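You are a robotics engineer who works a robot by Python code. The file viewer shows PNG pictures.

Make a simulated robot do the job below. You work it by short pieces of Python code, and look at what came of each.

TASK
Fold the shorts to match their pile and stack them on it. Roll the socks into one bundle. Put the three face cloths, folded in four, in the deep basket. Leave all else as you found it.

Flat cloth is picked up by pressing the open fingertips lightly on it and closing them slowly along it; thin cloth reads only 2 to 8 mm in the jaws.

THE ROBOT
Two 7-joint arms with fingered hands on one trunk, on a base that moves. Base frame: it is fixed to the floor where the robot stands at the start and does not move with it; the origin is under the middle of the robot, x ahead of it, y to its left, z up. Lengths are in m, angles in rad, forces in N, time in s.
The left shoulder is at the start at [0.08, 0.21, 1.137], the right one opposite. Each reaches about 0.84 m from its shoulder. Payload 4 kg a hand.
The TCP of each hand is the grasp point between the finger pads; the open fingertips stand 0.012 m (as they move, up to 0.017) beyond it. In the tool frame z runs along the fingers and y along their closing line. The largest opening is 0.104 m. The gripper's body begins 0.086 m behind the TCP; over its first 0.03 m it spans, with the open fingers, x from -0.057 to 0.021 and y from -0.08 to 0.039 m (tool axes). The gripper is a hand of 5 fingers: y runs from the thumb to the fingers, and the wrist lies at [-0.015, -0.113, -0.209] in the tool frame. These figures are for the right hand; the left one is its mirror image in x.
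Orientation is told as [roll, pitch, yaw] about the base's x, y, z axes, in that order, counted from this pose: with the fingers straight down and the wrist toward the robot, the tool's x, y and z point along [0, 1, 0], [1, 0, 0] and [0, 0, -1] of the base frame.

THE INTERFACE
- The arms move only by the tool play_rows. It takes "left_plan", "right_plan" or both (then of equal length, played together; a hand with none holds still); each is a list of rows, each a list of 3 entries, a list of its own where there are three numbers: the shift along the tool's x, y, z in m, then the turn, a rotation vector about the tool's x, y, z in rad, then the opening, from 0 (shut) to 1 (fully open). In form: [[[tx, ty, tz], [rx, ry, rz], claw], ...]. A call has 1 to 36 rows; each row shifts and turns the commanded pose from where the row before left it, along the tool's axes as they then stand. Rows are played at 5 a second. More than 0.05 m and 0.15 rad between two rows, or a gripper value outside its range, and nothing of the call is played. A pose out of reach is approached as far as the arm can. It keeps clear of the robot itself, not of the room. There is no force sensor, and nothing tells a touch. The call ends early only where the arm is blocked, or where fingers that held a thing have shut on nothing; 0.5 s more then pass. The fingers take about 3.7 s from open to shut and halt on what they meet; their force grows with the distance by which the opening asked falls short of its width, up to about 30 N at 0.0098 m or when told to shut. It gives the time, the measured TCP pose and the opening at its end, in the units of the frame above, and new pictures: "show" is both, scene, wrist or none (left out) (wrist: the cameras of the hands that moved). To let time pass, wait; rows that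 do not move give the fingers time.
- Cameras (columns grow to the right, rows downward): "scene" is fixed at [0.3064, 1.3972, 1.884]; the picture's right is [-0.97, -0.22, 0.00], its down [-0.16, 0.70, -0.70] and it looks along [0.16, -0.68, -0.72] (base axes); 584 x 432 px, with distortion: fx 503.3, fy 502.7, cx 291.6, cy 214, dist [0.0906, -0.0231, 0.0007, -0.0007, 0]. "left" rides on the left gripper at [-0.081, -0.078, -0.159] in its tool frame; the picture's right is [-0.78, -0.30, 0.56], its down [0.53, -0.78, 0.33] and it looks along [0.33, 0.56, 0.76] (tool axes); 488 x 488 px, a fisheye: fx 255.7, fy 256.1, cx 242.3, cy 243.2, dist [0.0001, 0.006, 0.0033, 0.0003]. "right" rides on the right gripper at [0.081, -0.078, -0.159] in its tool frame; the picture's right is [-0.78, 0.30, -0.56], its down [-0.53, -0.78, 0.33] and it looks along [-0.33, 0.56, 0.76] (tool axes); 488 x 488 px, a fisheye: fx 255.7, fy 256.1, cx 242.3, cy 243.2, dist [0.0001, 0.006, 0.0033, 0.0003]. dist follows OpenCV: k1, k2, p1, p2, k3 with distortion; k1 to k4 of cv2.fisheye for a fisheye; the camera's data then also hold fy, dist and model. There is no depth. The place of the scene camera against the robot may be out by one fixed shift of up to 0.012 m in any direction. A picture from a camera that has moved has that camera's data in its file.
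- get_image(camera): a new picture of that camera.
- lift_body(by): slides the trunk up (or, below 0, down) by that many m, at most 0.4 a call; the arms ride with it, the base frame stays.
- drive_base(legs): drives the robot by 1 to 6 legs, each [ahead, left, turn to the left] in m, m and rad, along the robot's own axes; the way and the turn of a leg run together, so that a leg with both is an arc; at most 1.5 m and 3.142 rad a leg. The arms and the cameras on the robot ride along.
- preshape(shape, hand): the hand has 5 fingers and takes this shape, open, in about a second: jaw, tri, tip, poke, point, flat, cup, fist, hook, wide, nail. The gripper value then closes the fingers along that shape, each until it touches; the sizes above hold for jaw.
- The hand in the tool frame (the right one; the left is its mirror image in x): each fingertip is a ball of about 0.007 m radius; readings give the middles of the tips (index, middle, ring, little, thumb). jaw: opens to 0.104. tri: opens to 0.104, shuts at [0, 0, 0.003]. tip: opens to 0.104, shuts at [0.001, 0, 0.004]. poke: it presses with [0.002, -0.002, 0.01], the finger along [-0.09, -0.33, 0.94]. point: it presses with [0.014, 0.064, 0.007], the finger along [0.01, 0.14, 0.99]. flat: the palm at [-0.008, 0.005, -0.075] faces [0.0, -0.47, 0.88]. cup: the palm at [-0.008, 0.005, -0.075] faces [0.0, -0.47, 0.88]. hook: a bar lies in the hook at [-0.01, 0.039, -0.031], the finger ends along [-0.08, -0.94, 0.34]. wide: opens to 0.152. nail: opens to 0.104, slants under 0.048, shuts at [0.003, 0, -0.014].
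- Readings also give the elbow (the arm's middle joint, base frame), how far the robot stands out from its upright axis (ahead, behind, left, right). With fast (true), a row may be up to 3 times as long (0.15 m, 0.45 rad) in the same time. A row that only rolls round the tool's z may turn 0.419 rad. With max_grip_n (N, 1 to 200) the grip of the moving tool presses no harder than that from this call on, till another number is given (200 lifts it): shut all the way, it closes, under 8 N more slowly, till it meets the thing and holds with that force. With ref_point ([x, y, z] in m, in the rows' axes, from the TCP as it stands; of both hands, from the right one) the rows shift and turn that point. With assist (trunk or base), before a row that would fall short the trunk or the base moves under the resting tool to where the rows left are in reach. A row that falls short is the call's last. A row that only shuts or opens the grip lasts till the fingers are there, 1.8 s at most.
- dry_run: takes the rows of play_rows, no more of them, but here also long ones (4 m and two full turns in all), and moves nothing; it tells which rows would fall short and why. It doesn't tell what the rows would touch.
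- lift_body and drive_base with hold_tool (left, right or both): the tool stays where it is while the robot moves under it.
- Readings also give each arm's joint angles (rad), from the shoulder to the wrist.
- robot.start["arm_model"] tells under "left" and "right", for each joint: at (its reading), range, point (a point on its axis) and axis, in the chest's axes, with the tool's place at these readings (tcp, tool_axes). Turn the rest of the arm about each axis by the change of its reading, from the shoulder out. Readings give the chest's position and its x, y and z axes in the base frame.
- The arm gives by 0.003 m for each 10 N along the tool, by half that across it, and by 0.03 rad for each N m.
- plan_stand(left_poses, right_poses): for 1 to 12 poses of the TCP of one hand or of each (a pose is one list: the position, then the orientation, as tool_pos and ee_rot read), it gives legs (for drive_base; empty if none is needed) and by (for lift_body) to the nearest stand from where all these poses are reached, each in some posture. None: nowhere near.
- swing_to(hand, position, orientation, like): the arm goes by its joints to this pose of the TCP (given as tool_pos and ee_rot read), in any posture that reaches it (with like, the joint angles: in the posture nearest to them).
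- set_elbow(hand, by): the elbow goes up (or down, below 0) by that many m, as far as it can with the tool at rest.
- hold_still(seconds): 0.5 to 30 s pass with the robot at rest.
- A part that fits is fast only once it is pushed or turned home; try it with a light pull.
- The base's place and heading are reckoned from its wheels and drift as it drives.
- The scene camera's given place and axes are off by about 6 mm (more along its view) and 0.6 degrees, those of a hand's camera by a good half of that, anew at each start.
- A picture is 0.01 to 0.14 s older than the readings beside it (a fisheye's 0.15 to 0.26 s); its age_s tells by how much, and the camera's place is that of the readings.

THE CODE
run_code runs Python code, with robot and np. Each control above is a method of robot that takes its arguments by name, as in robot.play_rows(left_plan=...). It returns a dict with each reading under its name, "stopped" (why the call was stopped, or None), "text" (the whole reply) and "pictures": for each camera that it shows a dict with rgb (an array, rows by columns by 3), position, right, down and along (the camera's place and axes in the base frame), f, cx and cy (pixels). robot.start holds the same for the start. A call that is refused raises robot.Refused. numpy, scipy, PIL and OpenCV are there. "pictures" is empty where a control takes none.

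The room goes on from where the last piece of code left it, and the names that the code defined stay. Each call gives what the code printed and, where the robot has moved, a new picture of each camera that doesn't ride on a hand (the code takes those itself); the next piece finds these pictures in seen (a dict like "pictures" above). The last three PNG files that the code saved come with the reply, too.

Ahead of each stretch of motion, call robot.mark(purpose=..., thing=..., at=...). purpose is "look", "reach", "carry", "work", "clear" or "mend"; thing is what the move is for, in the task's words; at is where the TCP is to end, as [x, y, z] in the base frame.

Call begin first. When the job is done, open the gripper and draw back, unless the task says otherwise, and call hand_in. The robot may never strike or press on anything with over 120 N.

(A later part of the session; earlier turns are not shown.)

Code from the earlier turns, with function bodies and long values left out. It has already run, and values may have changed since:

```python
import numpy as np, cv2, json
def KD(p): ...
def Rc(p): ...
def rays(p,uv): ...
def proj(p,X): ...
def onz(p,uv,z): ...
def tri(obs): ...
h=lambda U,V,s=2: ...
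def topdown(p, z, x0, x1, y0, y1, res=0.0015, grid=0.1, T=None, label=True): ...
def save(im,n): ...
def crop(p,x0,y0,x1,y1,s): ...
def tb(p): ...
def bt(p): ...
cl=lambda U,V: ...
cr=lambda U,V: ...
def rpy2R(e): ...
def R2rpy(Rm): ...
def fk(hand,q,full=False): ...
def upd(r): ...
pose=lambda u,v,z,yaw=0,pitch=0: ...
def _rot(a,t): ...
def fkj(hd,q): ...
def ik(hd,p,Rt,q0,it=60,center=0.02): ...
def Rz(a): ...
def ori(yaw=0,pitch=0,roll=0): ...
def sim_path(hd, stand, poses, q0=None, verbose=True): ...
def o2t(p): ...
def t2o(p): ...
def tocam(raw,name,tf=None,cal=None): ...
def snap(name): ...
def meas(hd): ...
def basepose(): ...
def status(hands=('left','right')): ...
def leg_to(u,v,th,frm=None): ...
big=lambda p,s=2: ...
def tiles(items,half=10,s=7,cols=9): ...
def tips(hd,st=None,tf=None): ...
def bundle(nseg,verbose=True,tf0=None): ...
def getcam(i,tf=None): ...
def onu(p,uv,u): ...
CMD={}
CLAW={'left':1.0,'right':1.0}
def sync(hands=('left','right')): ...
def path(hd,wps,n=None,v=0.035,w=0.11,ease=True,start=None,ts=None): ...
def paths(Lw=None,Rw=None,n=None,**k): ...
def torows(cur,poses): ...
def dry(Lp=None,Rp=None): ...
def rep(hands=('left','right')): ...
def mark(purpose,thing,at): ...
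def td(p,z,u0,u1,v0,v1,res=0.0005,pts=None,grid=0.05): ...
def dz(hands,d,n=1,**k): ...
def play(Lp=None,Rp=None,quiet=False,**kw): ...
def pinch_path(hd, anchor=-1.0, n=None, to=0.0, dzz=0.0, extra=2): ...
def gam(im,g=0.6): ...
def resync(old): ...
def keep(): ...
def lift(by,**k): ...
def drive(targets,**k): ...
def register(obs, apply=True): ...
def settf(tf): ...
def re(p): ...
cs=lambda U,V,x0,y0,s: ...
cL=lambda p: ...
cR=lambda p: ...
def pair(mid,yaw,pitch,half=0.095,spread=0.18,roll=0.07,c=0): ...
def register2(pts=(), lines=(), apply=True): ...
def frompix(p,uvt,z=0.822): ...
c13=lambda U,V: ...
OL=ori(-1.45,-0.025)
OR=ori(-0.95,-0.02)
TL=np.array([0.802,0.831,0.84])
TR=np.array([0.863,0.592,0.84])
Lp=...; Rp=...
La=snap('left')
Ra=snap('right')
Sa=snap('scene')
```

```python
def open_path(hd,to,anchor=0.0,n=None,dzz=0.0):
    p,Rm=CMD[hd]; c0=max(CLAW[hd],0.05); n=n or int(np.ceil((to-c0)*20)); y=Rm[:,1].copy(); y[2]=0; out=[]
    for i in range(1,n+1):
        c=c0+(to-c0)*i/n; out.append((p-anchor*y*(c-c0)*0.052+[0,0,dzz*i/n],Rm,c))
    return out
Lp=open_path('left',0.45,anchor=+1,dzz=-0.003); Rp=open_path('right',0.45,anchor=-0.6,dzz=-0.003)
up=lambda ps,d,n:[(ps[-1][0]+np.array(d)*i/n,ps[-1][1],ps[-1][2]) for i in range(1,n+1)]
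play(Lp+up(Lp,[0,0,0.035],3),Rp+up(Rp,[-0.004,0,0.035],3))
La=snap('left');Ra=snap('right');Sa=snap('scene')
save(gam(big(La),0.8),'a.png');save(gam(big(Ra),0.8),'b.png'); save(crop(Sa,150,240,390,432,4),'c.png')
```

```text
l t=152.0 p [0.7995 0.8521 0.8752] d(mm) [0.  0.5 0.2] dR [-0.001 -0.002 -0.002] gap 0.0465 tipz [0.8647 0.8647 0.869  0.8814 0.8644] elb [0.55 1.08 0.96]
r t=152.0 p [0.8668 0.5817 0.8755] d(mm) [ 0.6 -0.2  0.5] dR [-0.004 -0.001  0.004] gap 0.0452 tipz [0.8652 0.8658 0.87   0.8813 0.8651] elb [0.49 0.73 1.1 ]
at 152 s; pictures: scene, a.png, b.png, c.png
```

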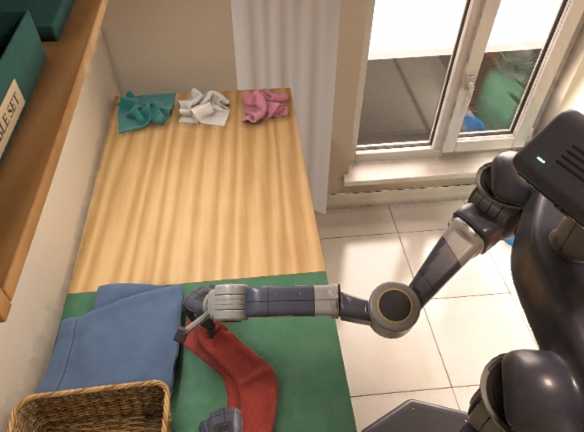

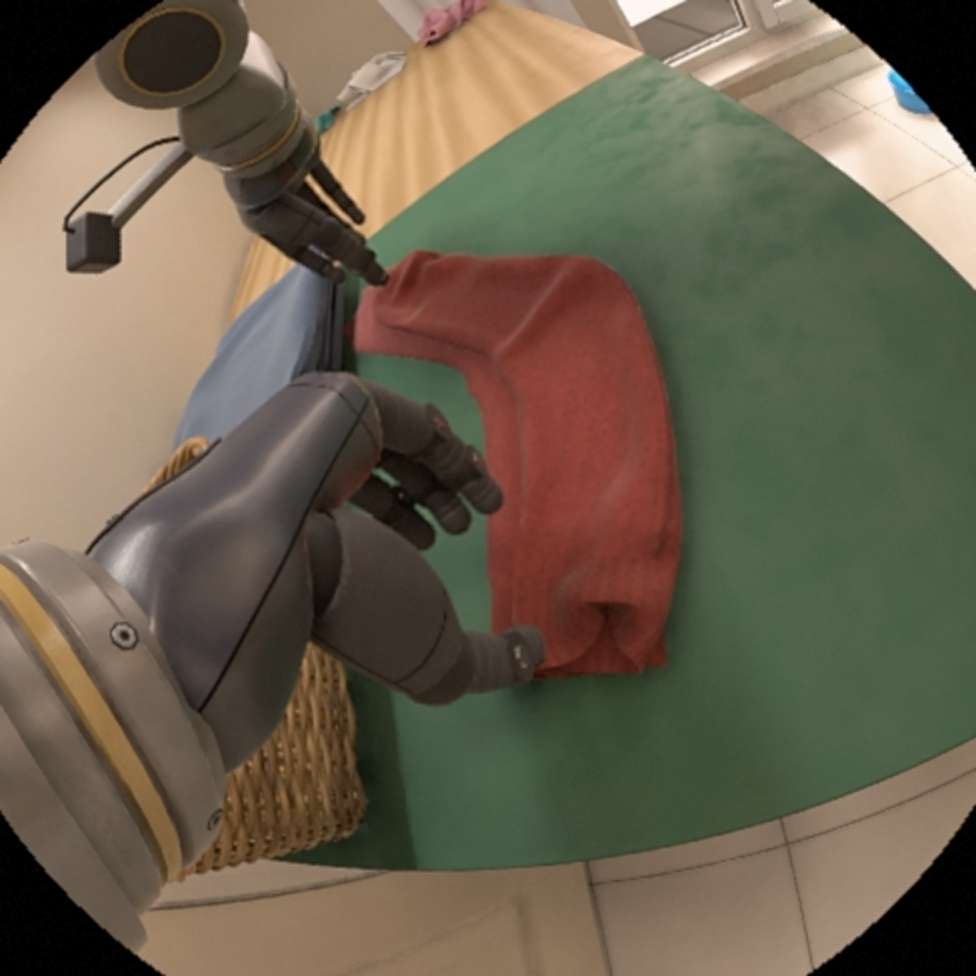

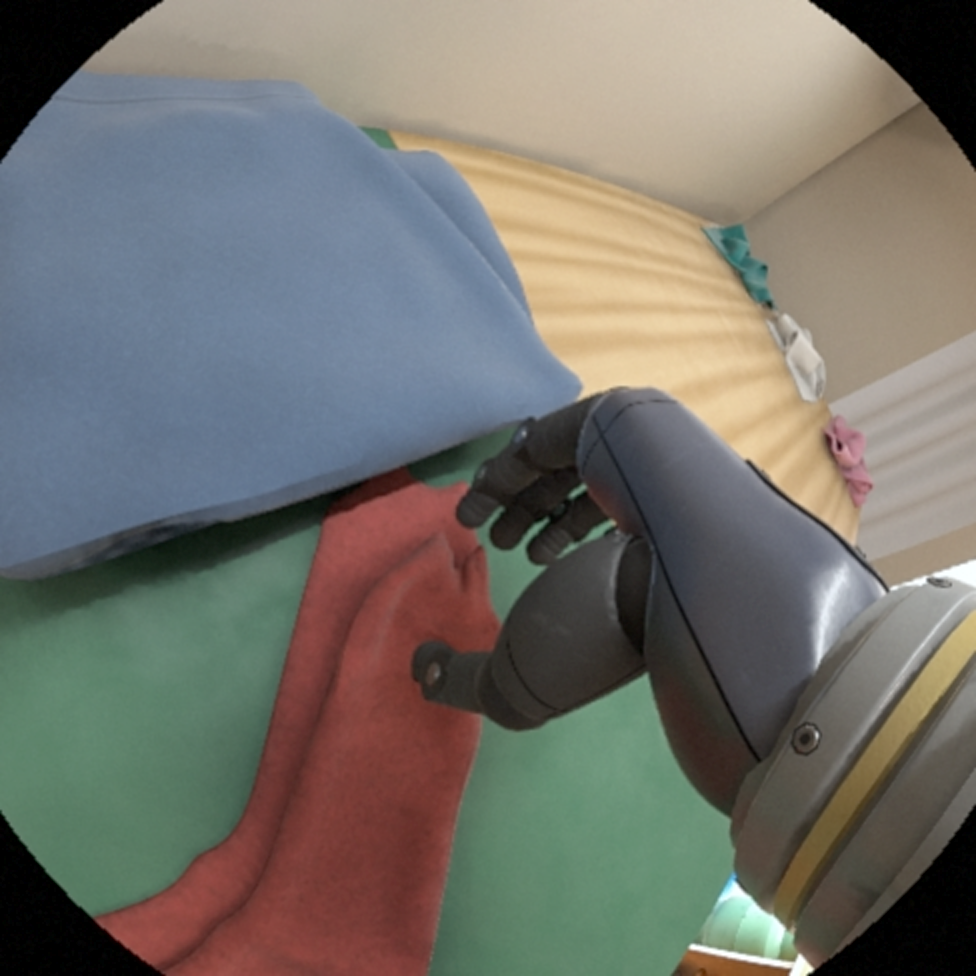

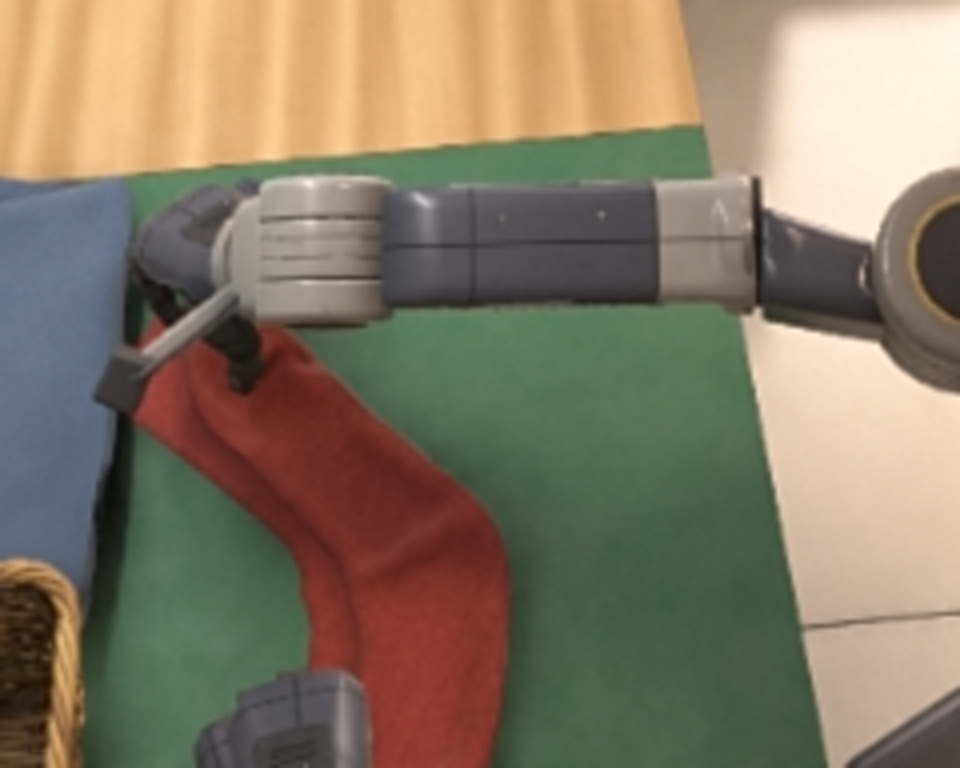

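```python
save(np.hstack([gam(td(La,0.828,0.66,0.98,0.48,0.96,res=0.0008,pts=tips('left')),0.7),gam(td(Ra,0.828,0.66,0.98,0.48,0.96,res=0.0008,pts=tips('right')),0.7)]),'c.png')
```

```text
at 152 s; pictures: c.png
```

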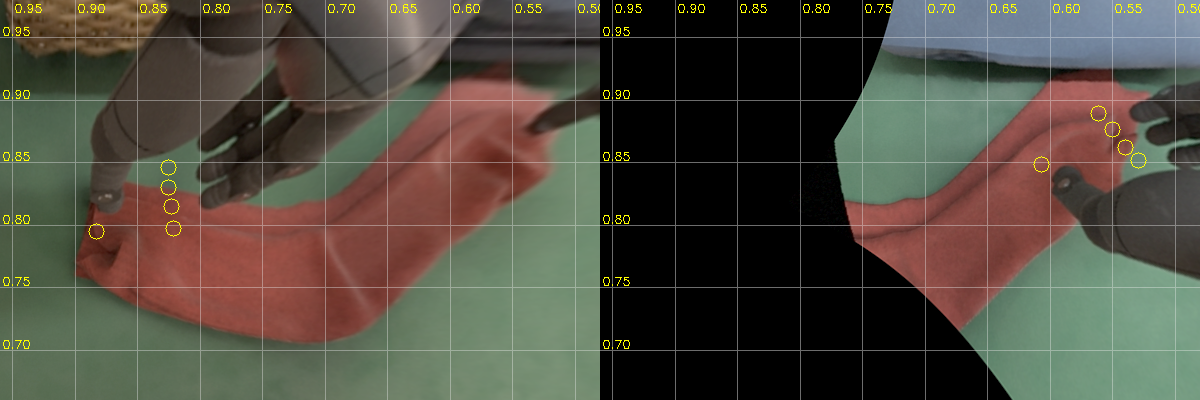

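```python
mark('reach','socks',[0.79,0.845,0.835])
play(*paths([((0.790,0.848,0.855),None,0.45),((0.790,0.848,0.8305),None,0.45)],[((0.859,0.584,0.855),None,0.45),((0.859,0.584,0.8305),None,0.45)],n=5))
mark('carry','socks',[0.70,0.41,0.84])
play(pinch_path('left',anchor=+0.8),pinch_path('right',anchor=-0.8),max_grip_n=14)
pL,pR=CMD['left'][0],CMD['right'][0]
play(*paths([(pL+[-0.008,0,0.018],None,0),(pL+[-0.05,-0.02,0.022],None,0)],[(pR+[-0.008,0,0.018],None,0),(pR+[-0.05,-0.02,0.022],None,0)],n=5))
La=snap('left');Ra=snap('right');Sa=snap('scene')
save(np.hstack([gam(big(La,1.3),0.8),gam(big(Ra,1.3),0.8)]),'b.png'); save(crop(Sa,150,240,390,432,4),'c.png')
```

```text
l t=153.5 p [0.7896 0.848  0.8346] d(mm) [-0.4 -0.   4.1] dR [ 0.002 -0.005 -0.   ] gap 0.0472 tipz [0.824  0.8241 0.8284 0.8409 0.8238] elb [0.53 1.07 0.94]
r t=153.5 p [0.8595 0.5832 0.8356] d(mm) [ 0.5 -0.8  5.1] dR [-0.004 -0.005  0.004] gap 0.0469 tipz [0.8254 0.8269 0.8301 0.8413 0.8253] elb [0.48 0.72 1.08]
l t=156.4 p [0.7921 0.8324 0.8338] d(mm) [0.1 0.9 3.3] dR [-0.003 -0.002 -0.002] gap 0.0102 tipz [0.8244 0.8244 0.8277 0.839  0.827 ] elb [0.53 1.07 0.94]
r t=156.4 p [0.8504 0.5953 0.8345] d(mm) [ 1.1 -2.3  4. ] dR [-0.008 -0.006  0.001] gap 0.0092 tipz [0.8241 0.8246 0.8286 0.8392 0.8279] elb [0.47 0.74 1.08]
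l t=157.9 p [0.7423 0.8115 0.8537] d(mm) [0.3 0.  1.2] dR [-0.001 -0.002 -0.   ] gap 0.0076 tipz [0.8438 0.844  0.8463 0.8589 0.846 ] elb [0.51 1.06 0.93]
r t=157.9 p [0.7985 0.5771 0.8527] d(mm) [-0.8 -0.4  0.2] dR [-0.     0.002  0.004] gap 0.0079 tipz [0.8422 0.8435 0.8462 0.8569 0.8459] elb [0.44 0.78 1.08]
at 158 s; pictures: scene, b.png, c.png
```

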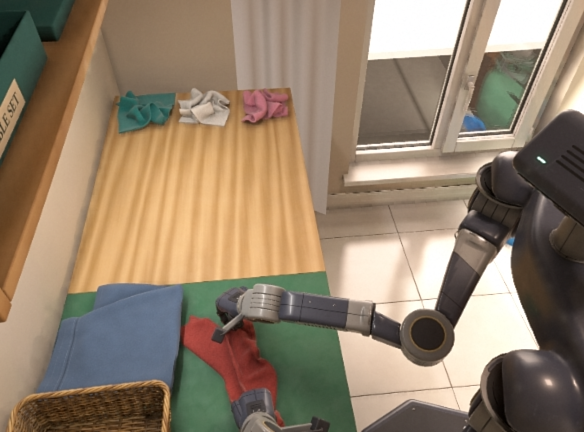

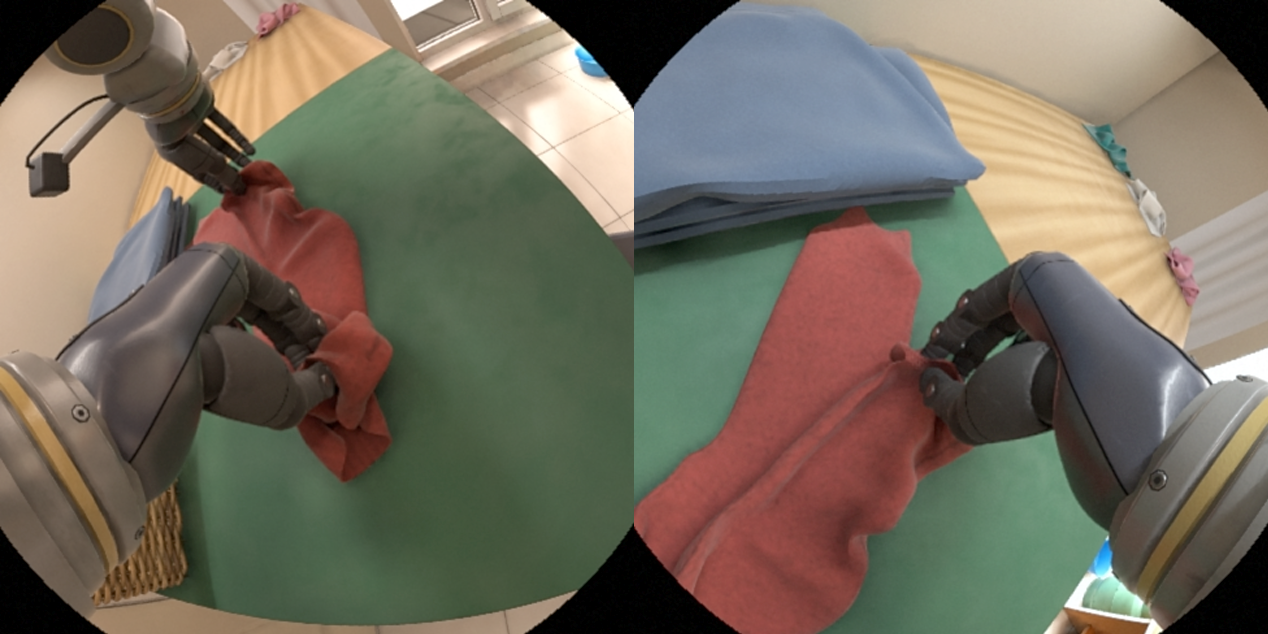

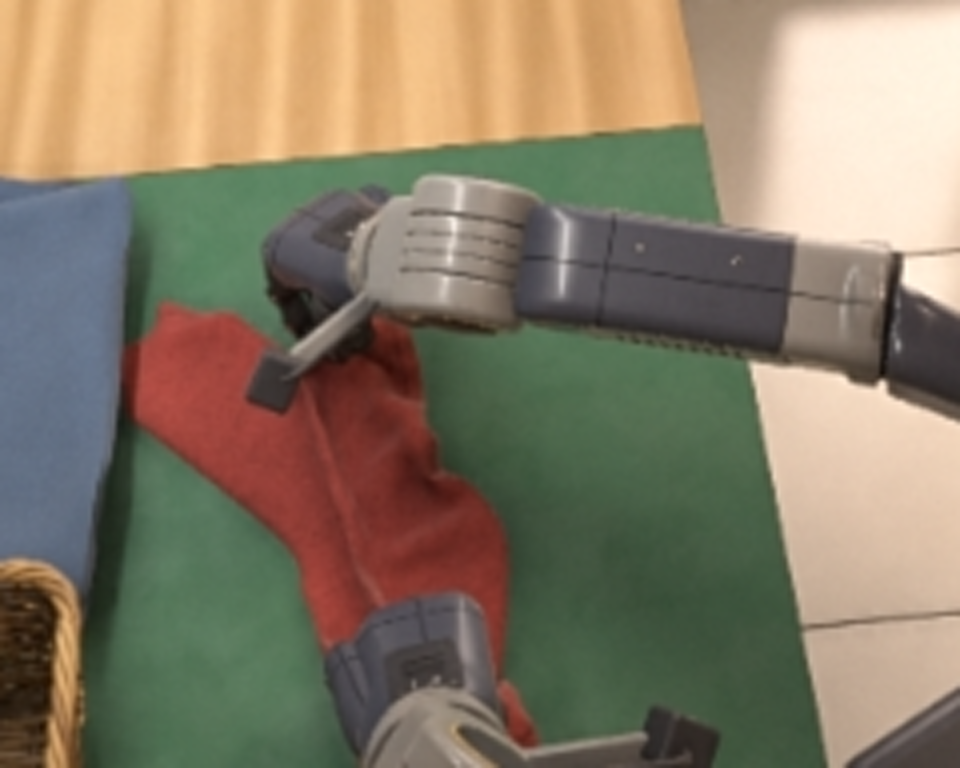

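```python
mark('mend','socks',[0.75,0.72,1.23])
pR=CMD['right'][0]
play(None,path('right',[(pR+[0,0,-0.006],None,0.3),(pR+[0,-0.02,0.04],None,0.45),((0.76,0.40,0.98),ori(-0.45,-0.2),0.45)],n=13,ts=[0.35,0.55,1],ease=False))
Lp=path('left',[((0.755,0.79,0.95),ori(-1.3,-0.15),0),((0.765,0.745,1.10),ori(-0.9,-0.4),0),((0.77,0.72,1.245),ori(-0.5,-0.6),0)],n=15)
if dry(Lp):
    play(Lp); status()
    La=snap('left');Ra=snap('right');Sa=snap('scene')
    save(np.hstack([gam(big(La,1.3),0.8),gam(big(Ra,1.3),0.8)]),'b.png'); save(crop(Sa,130,200,370,432,4),'c.png')
```

```text
r t=161.6 p [0.7601 0.3992 0.98  ] d(mm) [ 0.1 -0.8  0. ] dR [ 0.    -0.004  0.   ] gap 0.0462 tipz [0.9754 0.9751 0.9791 0.9916 0.9635] elb [0.5  0.73 1.14]
DRY: every row is in reach
l t=165.2 p [0.77   0.7199 1.2461] d(mm) [ 0.  -0.1  1.1] dR [ 0.001  0.003 -0.003] gap 0.0073 tipz [1.2427 1.2422 1.2419 1.2532 1.2372] elb [0.68 0.99 1.12]
t 165.2 stopped None base [ 0.2432  0.8001 -0.3483  1.186 ]
  left [0.77   0.7199 1.2461] rpy [ 0.    -0.597 -0.503] gap 0.0073 elbow [0.68 0.99 1.12] q [ 0.39  1.4  -0.62  1.99  0.55 -1.78  0.65]
  right [0.7601 0.3991 0.9804] rpy [ 0.    -0.204 -0.452] gap 0.0462 elbow [0.5  0.73 1.14] q [-0.84  1.42  1.51  1.61 -0.84 -0.99 -0.82]
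at 166 s; pictures: scene, b.png, c.png
```

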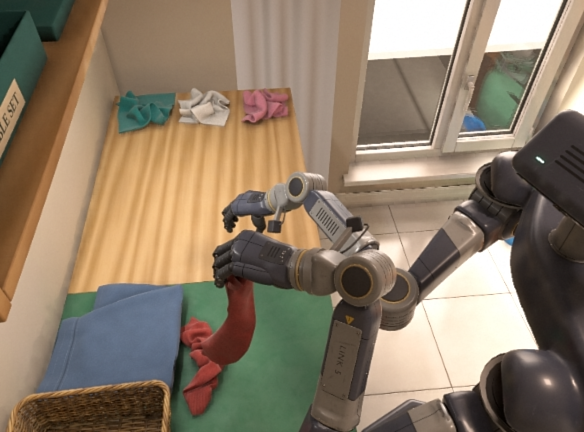

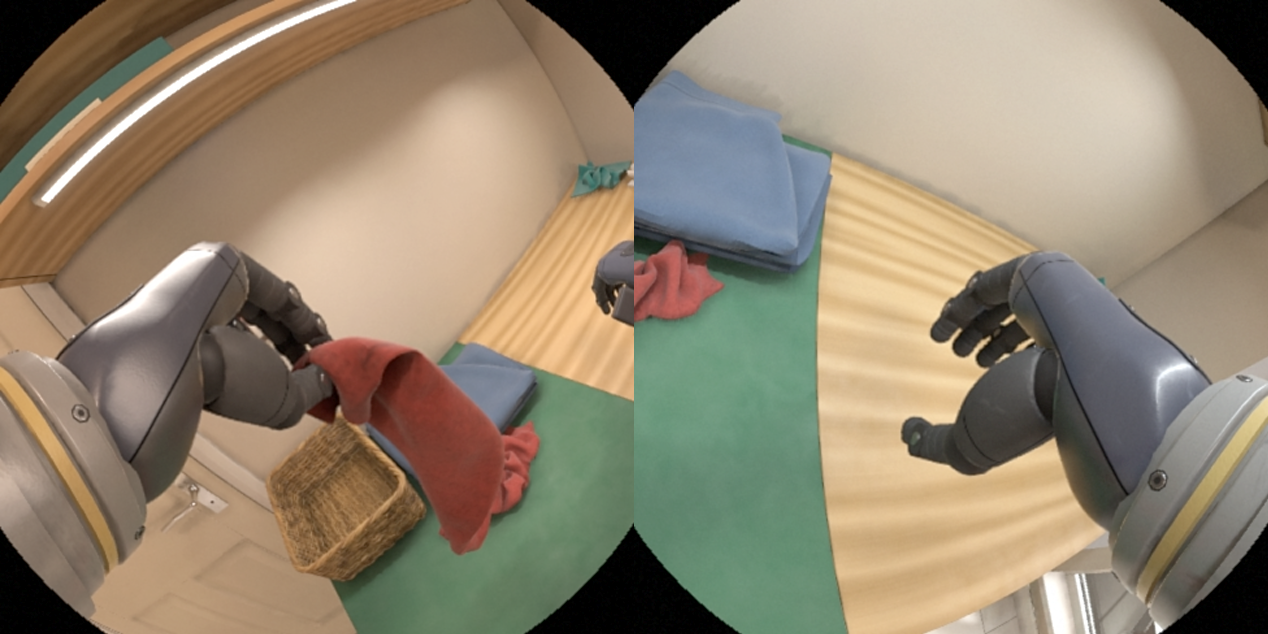

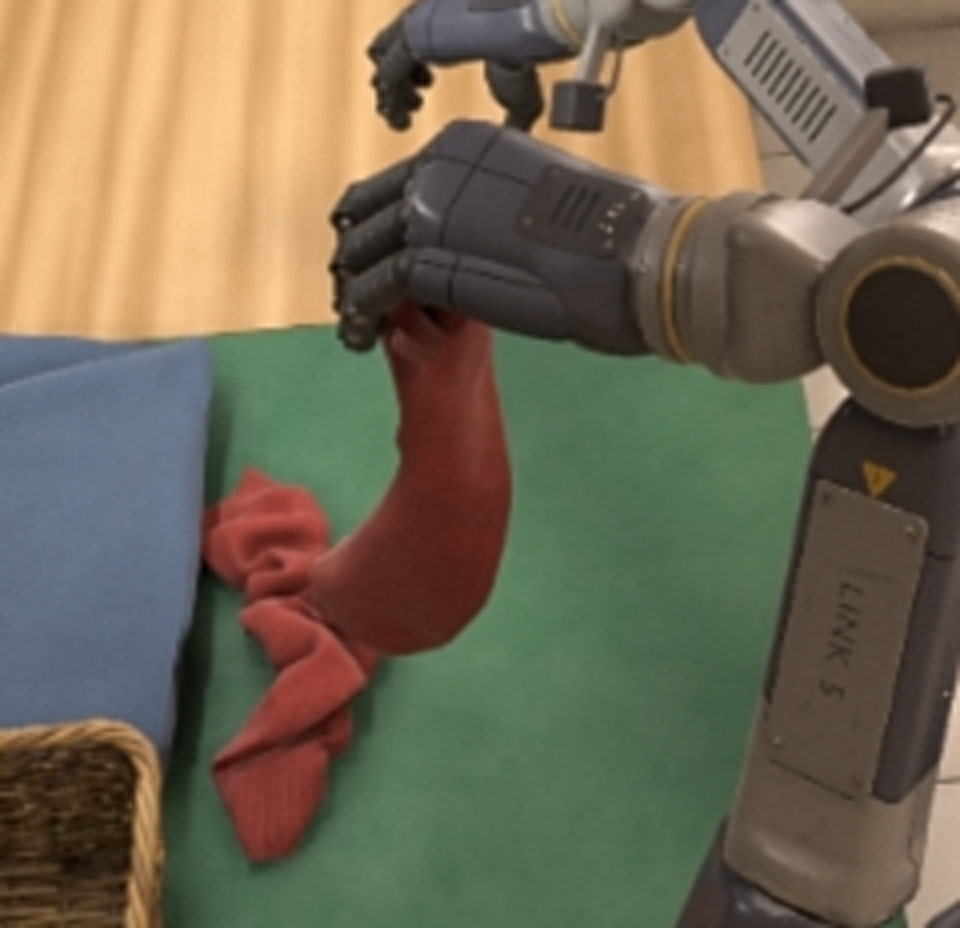

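```python
mark('carry','socks',[0.65,0.2,0.84])
drive([(0.28,0.45,0.0)]); sync()
Lp,Rp=paths([((0.90,0.36,1.25),ori(-0.25,-0.75),0),((1.0,0.22,1.25),ori(-0.3,-0.9),0)],[((0.85,0.05,0.99),ori(0.3,-0.25),0.45),((0.80,-0.08,0.98),ori(0.7,-0.3),0.45)],n=14)
if dry(Lp,Rp):
    play(Lp,Rp); status()
    La=snap('left');Ra=snap('right');Sa=snap('scene')
    save(gam(big(La),0.8),'a.png');save(gam(big(Ra),0.8),'b.png'); save(crop(Sa,40,110,340,400,3.5),'c.png')
```

```text
DRY: every row is in reach
l t=172.6 p [1.     0.2215 1.2502] d(mm) [-0.   1.5  0.2] dR [-0.003 -0.001 -0.001] gap 0.0073 tipz [1.25   1.2492 1.2474 1.2564 1.2405] elb [0.63 0.55 1.19]
r t=172.6 p [ 0.7999 -0.0793  0.9801] d(mm) [-0.1  0.7  0.1] dR [ 0.004 -0.002 -0.002] gap 0.0462 tipz [0.9785 0.9782 0.9821 0.9945 0.9607] elb [0.61 0.09 1.15]
t 172.6 stopped None base [ 0.2745  0.4633 -0.0073  1.1856]
  left [1.     0.2215 1.2502] rpy [-0.004 -0.902 -0.298] gap 0.0073 elbow [0.63 0.55 1.19] q [-0.47  1.61 -0.98  0.55 -0.08 -0.74  1.04]
  right [ 0.7999 -0.0793  0.9801] rpy [ 0.002 -0.304  0.698] gap 0.0462 elbow [0.61 0.09 1.15] q [ 0.61  1.46  1.45  0.65 -0.5  -1.88 -1.83]
at 173 s; pictures: scene, a.png, b.png, c.png
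```

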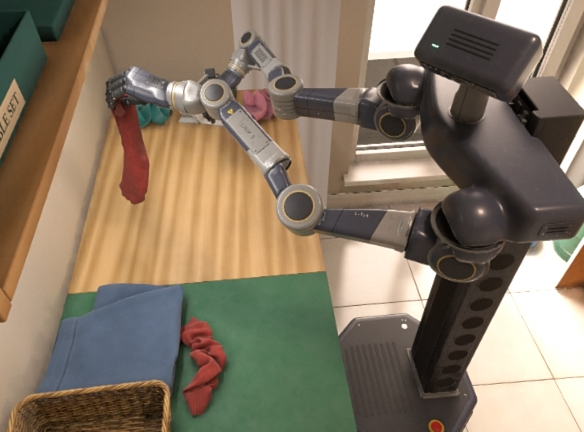

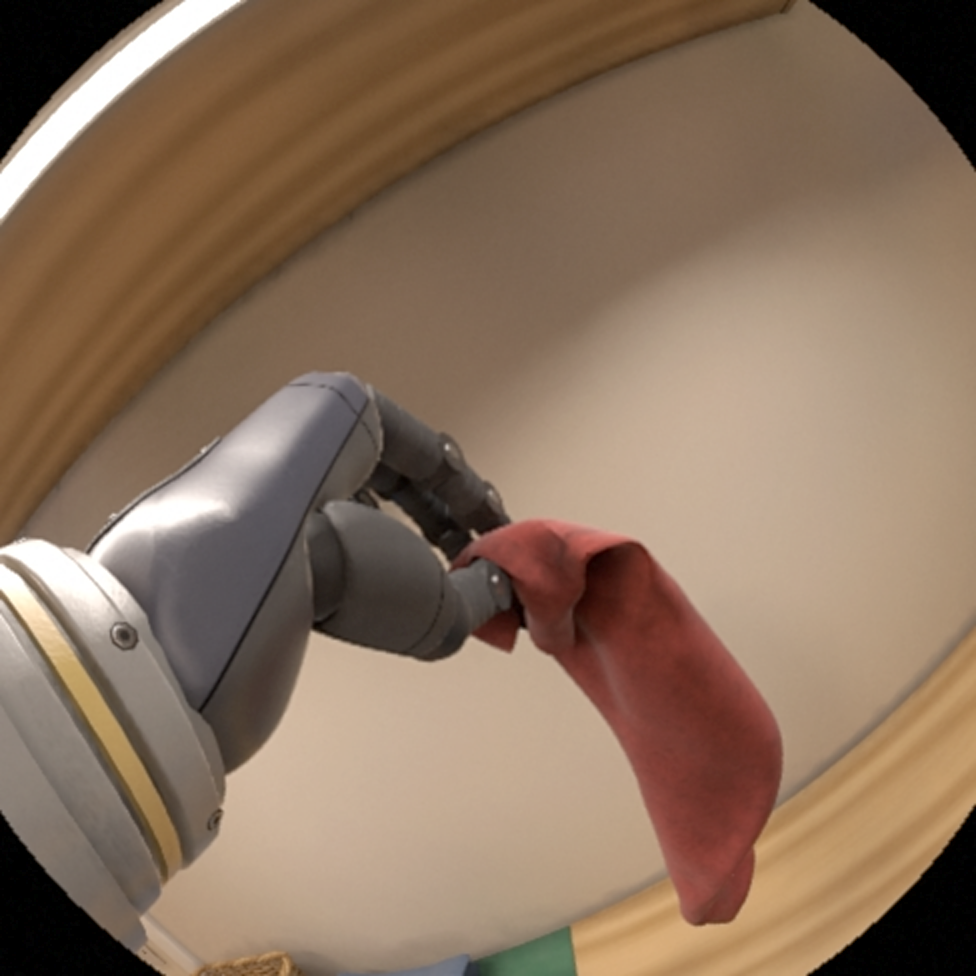

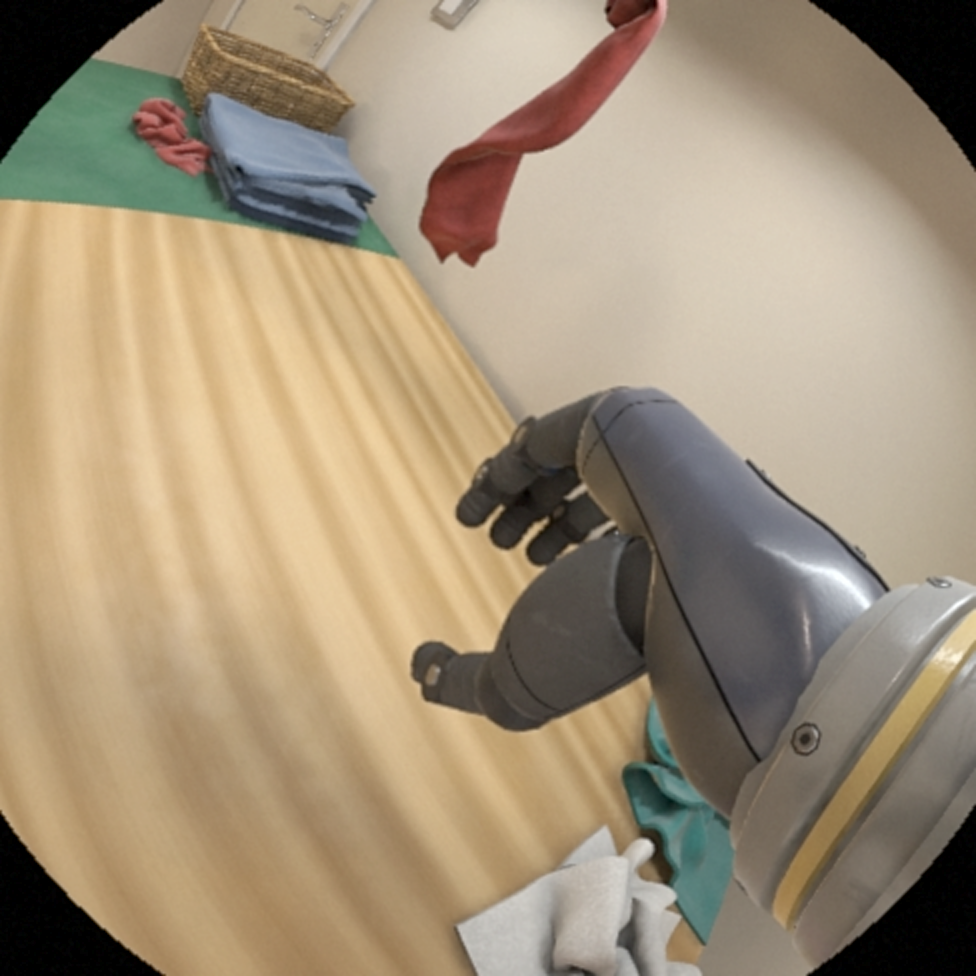

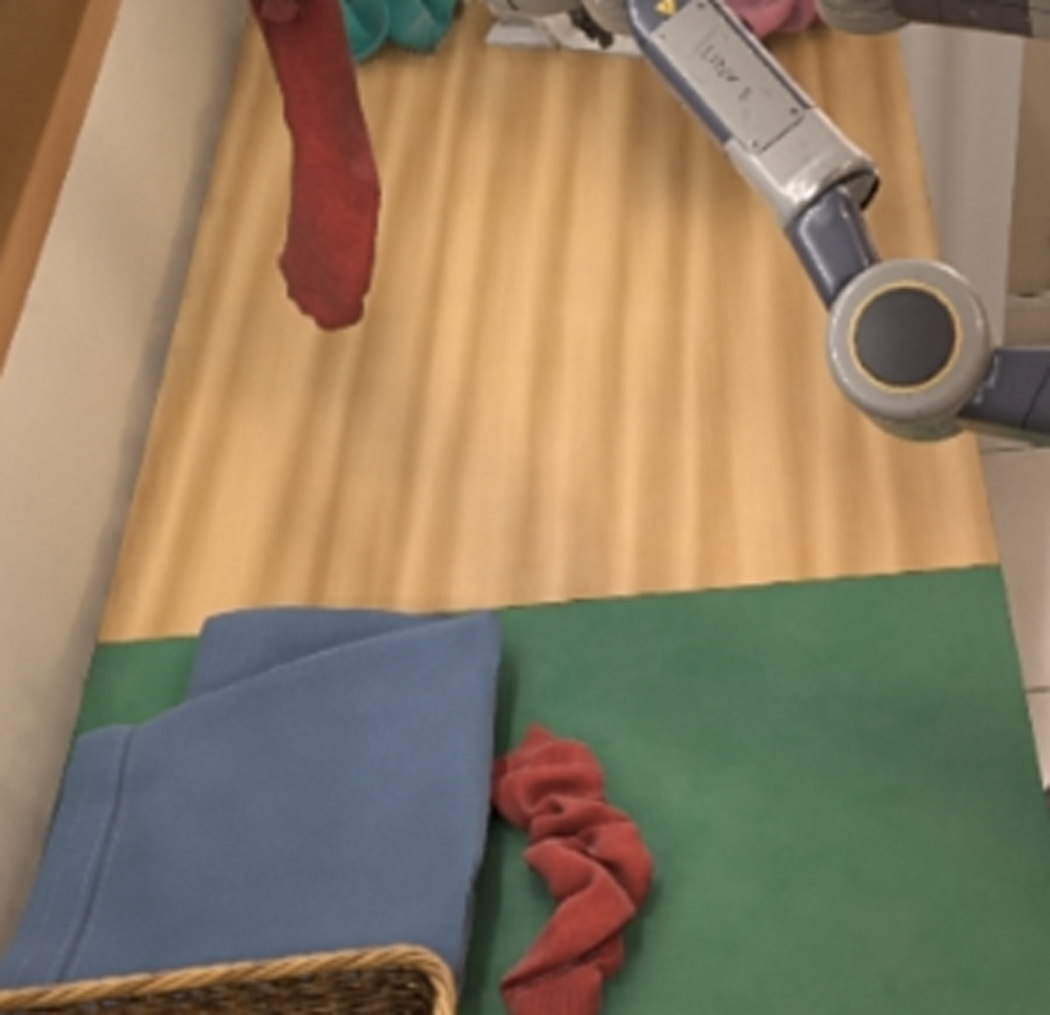

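```python
print(tri([(Ra,h(458,262)),(Sa,cs(335,328,40,110,3.5))]))
Lp=path('left',[((1.02,0.20,1.19),ori(0.1,-0.85),0),((0.99,0.20,1.13),ori(0.25,-0.8),0),((0.90,0.20,1.06),ori(0.2,-0.7),0),((0.76,0.20,0.95),ori(0.05,-0.5),0),((0.665,0.20,0.862),ori(-0.05,-0.3),0)],n=22)
if dry(Lp):
    play(Lp); status()
    La=snap('left');Ra=snap('right');Sa=snap('scene')
    save(gam(big(La),0.8),'a.png');save(gam(big(Ra),0.8),'b.png'); save(crop(Sa,60,130,340,330,4),'c.png')
```

```text
(array([1.0469, 0.2145, 0.938 ]), [0.0143, 0.0143])
DRY: left hand would fall short: row 4, 5, 6 (row 4: joint 4 at its end (1 is at the shoulder); short by 0.008 m and 0.052 rad; another posture of the arm reaches the last pose; with assist the robot looks for a place from which the rows are in reach)
at 175 s; pictures: scene
```

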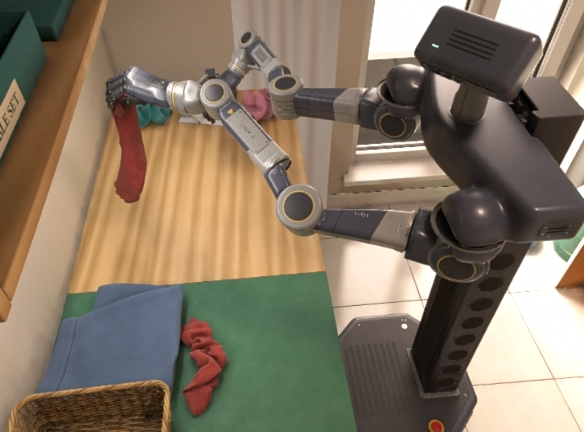

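```python
Lp=path('left',[((1.005,0.225,1.18),ori(-0.2,-0.9),0),((0.975,0.23,1.12),ori(-0.1,-0.85),0),((0.89,0.23,1.055),ori(0.0,-0.7),0),((0.76,0.23,0.95),ori(-0.05,-0.5),0),((0.665,0.23,0.862),ori(-0.1,-0.3),0)],n=21)
if dry(Lp):
    play(Lp); status()
    La=snap('left');Ra=snap('right');Sa=snap('scene')
    save(gam(big(La),0.8),'a.png');save(gam(big(Ra),0.8),'b.png'); save(crop(Sa,60,130,340,330,4),'c.png')
```

```text
DRY: every row is in reach
l t=182.5 p [0.6653 0.2309 0.8623] d(mm) [0.3 0.9 0.3] dR [ 0.003 -0.004 -0.   ] gap 0.0073 tipz [0.8556 0.8551 0.8566 0.8691 0.8544] elb [0.54 0.56 0.98]
t 182.5 stopped None base [ 0.2745  0.4633 -0.0073  1.1863]
  left [0.6653 0.2309 0.8623] rpy [ 0.004 -0.304 -0.101] gap 0.0073 elbow [0.54 0.56 0.98] q [-0.62  0.84 -1.12  1.28 -0.22 -1.65  1.48]
  right [ 0.8002 -0.0798  0.9798] rpy [ 0.003 -0.304  0.697] gap 0.0462 elbow [0.61 0.09 1.15] q [ 0.61  1.46  1.45  0.65 -0.5  -1.87 -1.82]
at 183 s; pictures: scene, a.png, b.png, c.png
```

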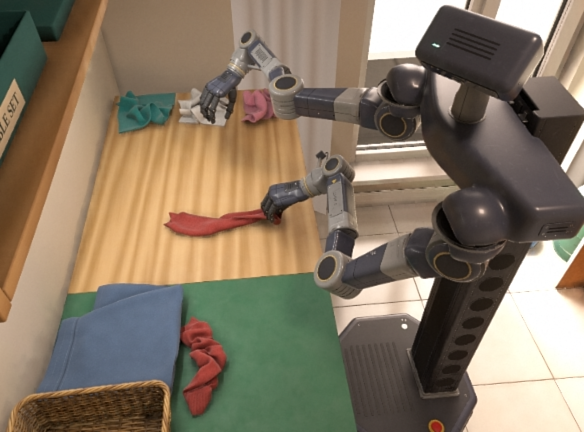

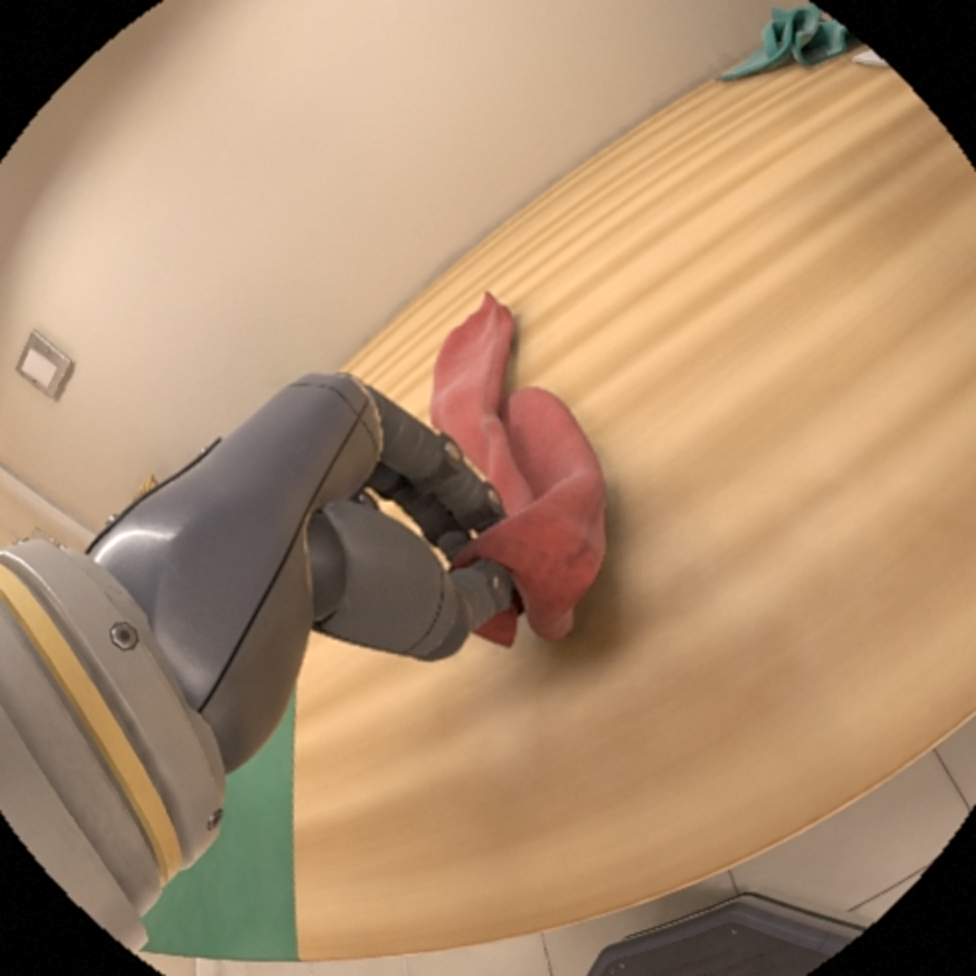

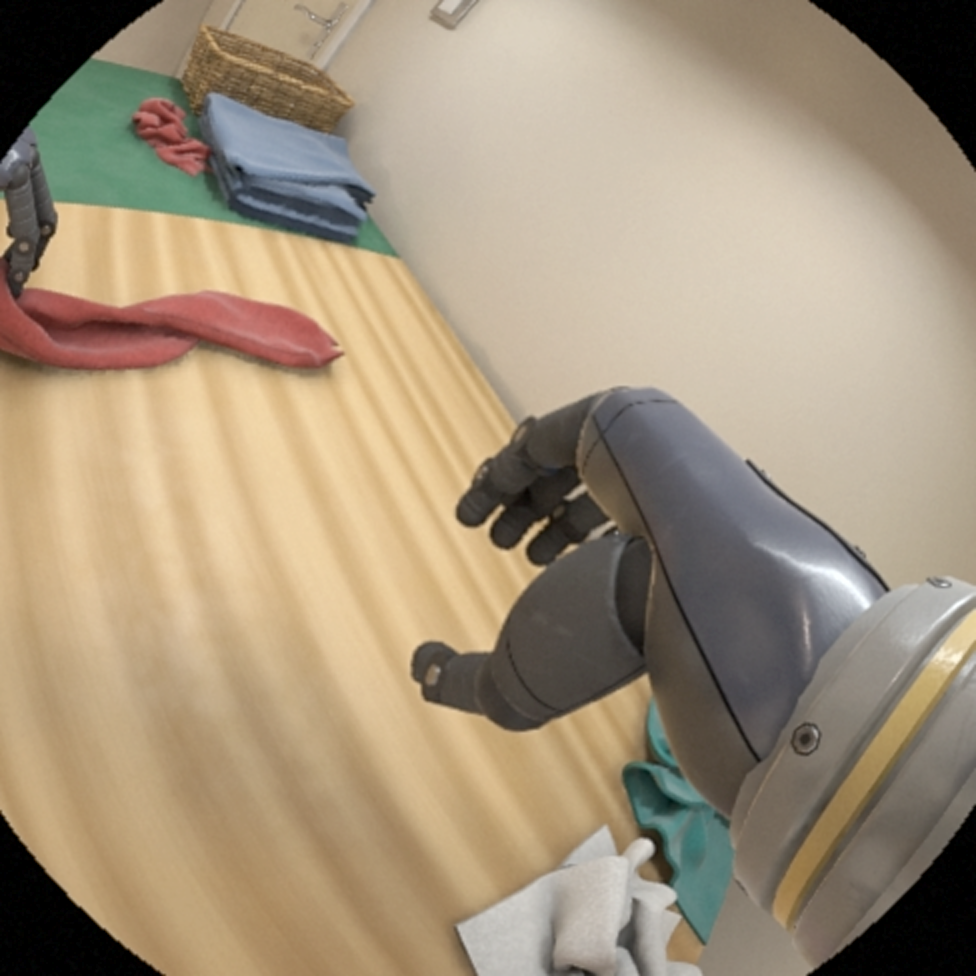

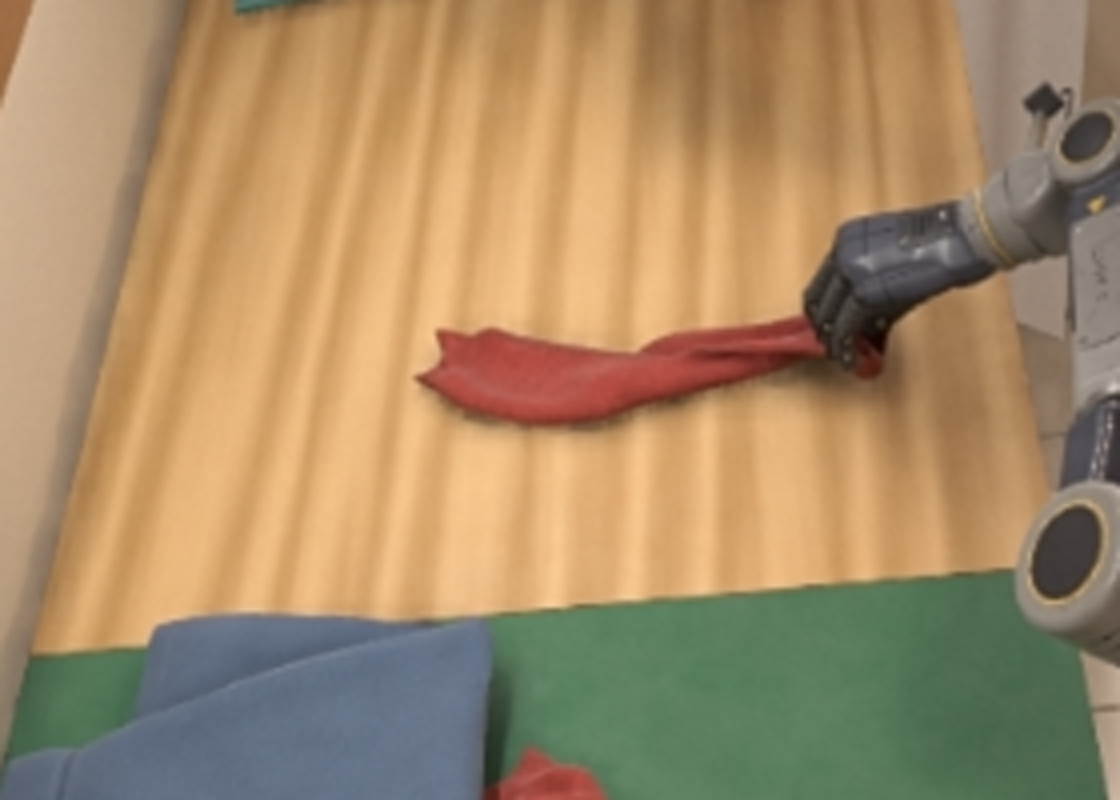

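```python
mark('mend','socks',[0.722,0.495,0.85])
Lp=path('left',[((0.74,0.235,0.98),ori(-0.05,-0.5),0),((0.85,0.25,1.12),ori(0.05,-0.7),0),((0.865,0.26,1.185),ori(0.1,-0.8),0)],n=16)
if dry(Lp):
    play(Lp); upd(robot.hold_still(seconds=1.5))
    La=snap('left');Ra=snap('right');Sa=snap('scene')
    save(gam(big(La),0.8),'a.png');save(gam(crop(Ra,20,0,320,250,3.5),0.8),'b.png'); save(crop(Sa,100,80,340,330,4),'c.png')
```

```text
DRY: every row is in reach
l t=186.9 p [0.8649 0.2603 1.1852] d(mm) [-0.1  0.3  0.2] dR [-0.001 -0.003 -0.002] gap 0.0073 tipz [1.184  1.1834 1.182  1.1919 1.176 ] elb [0.62 0.53 1.13]
at 189 s; pictures: scene, a.png, b.png, c.png
```

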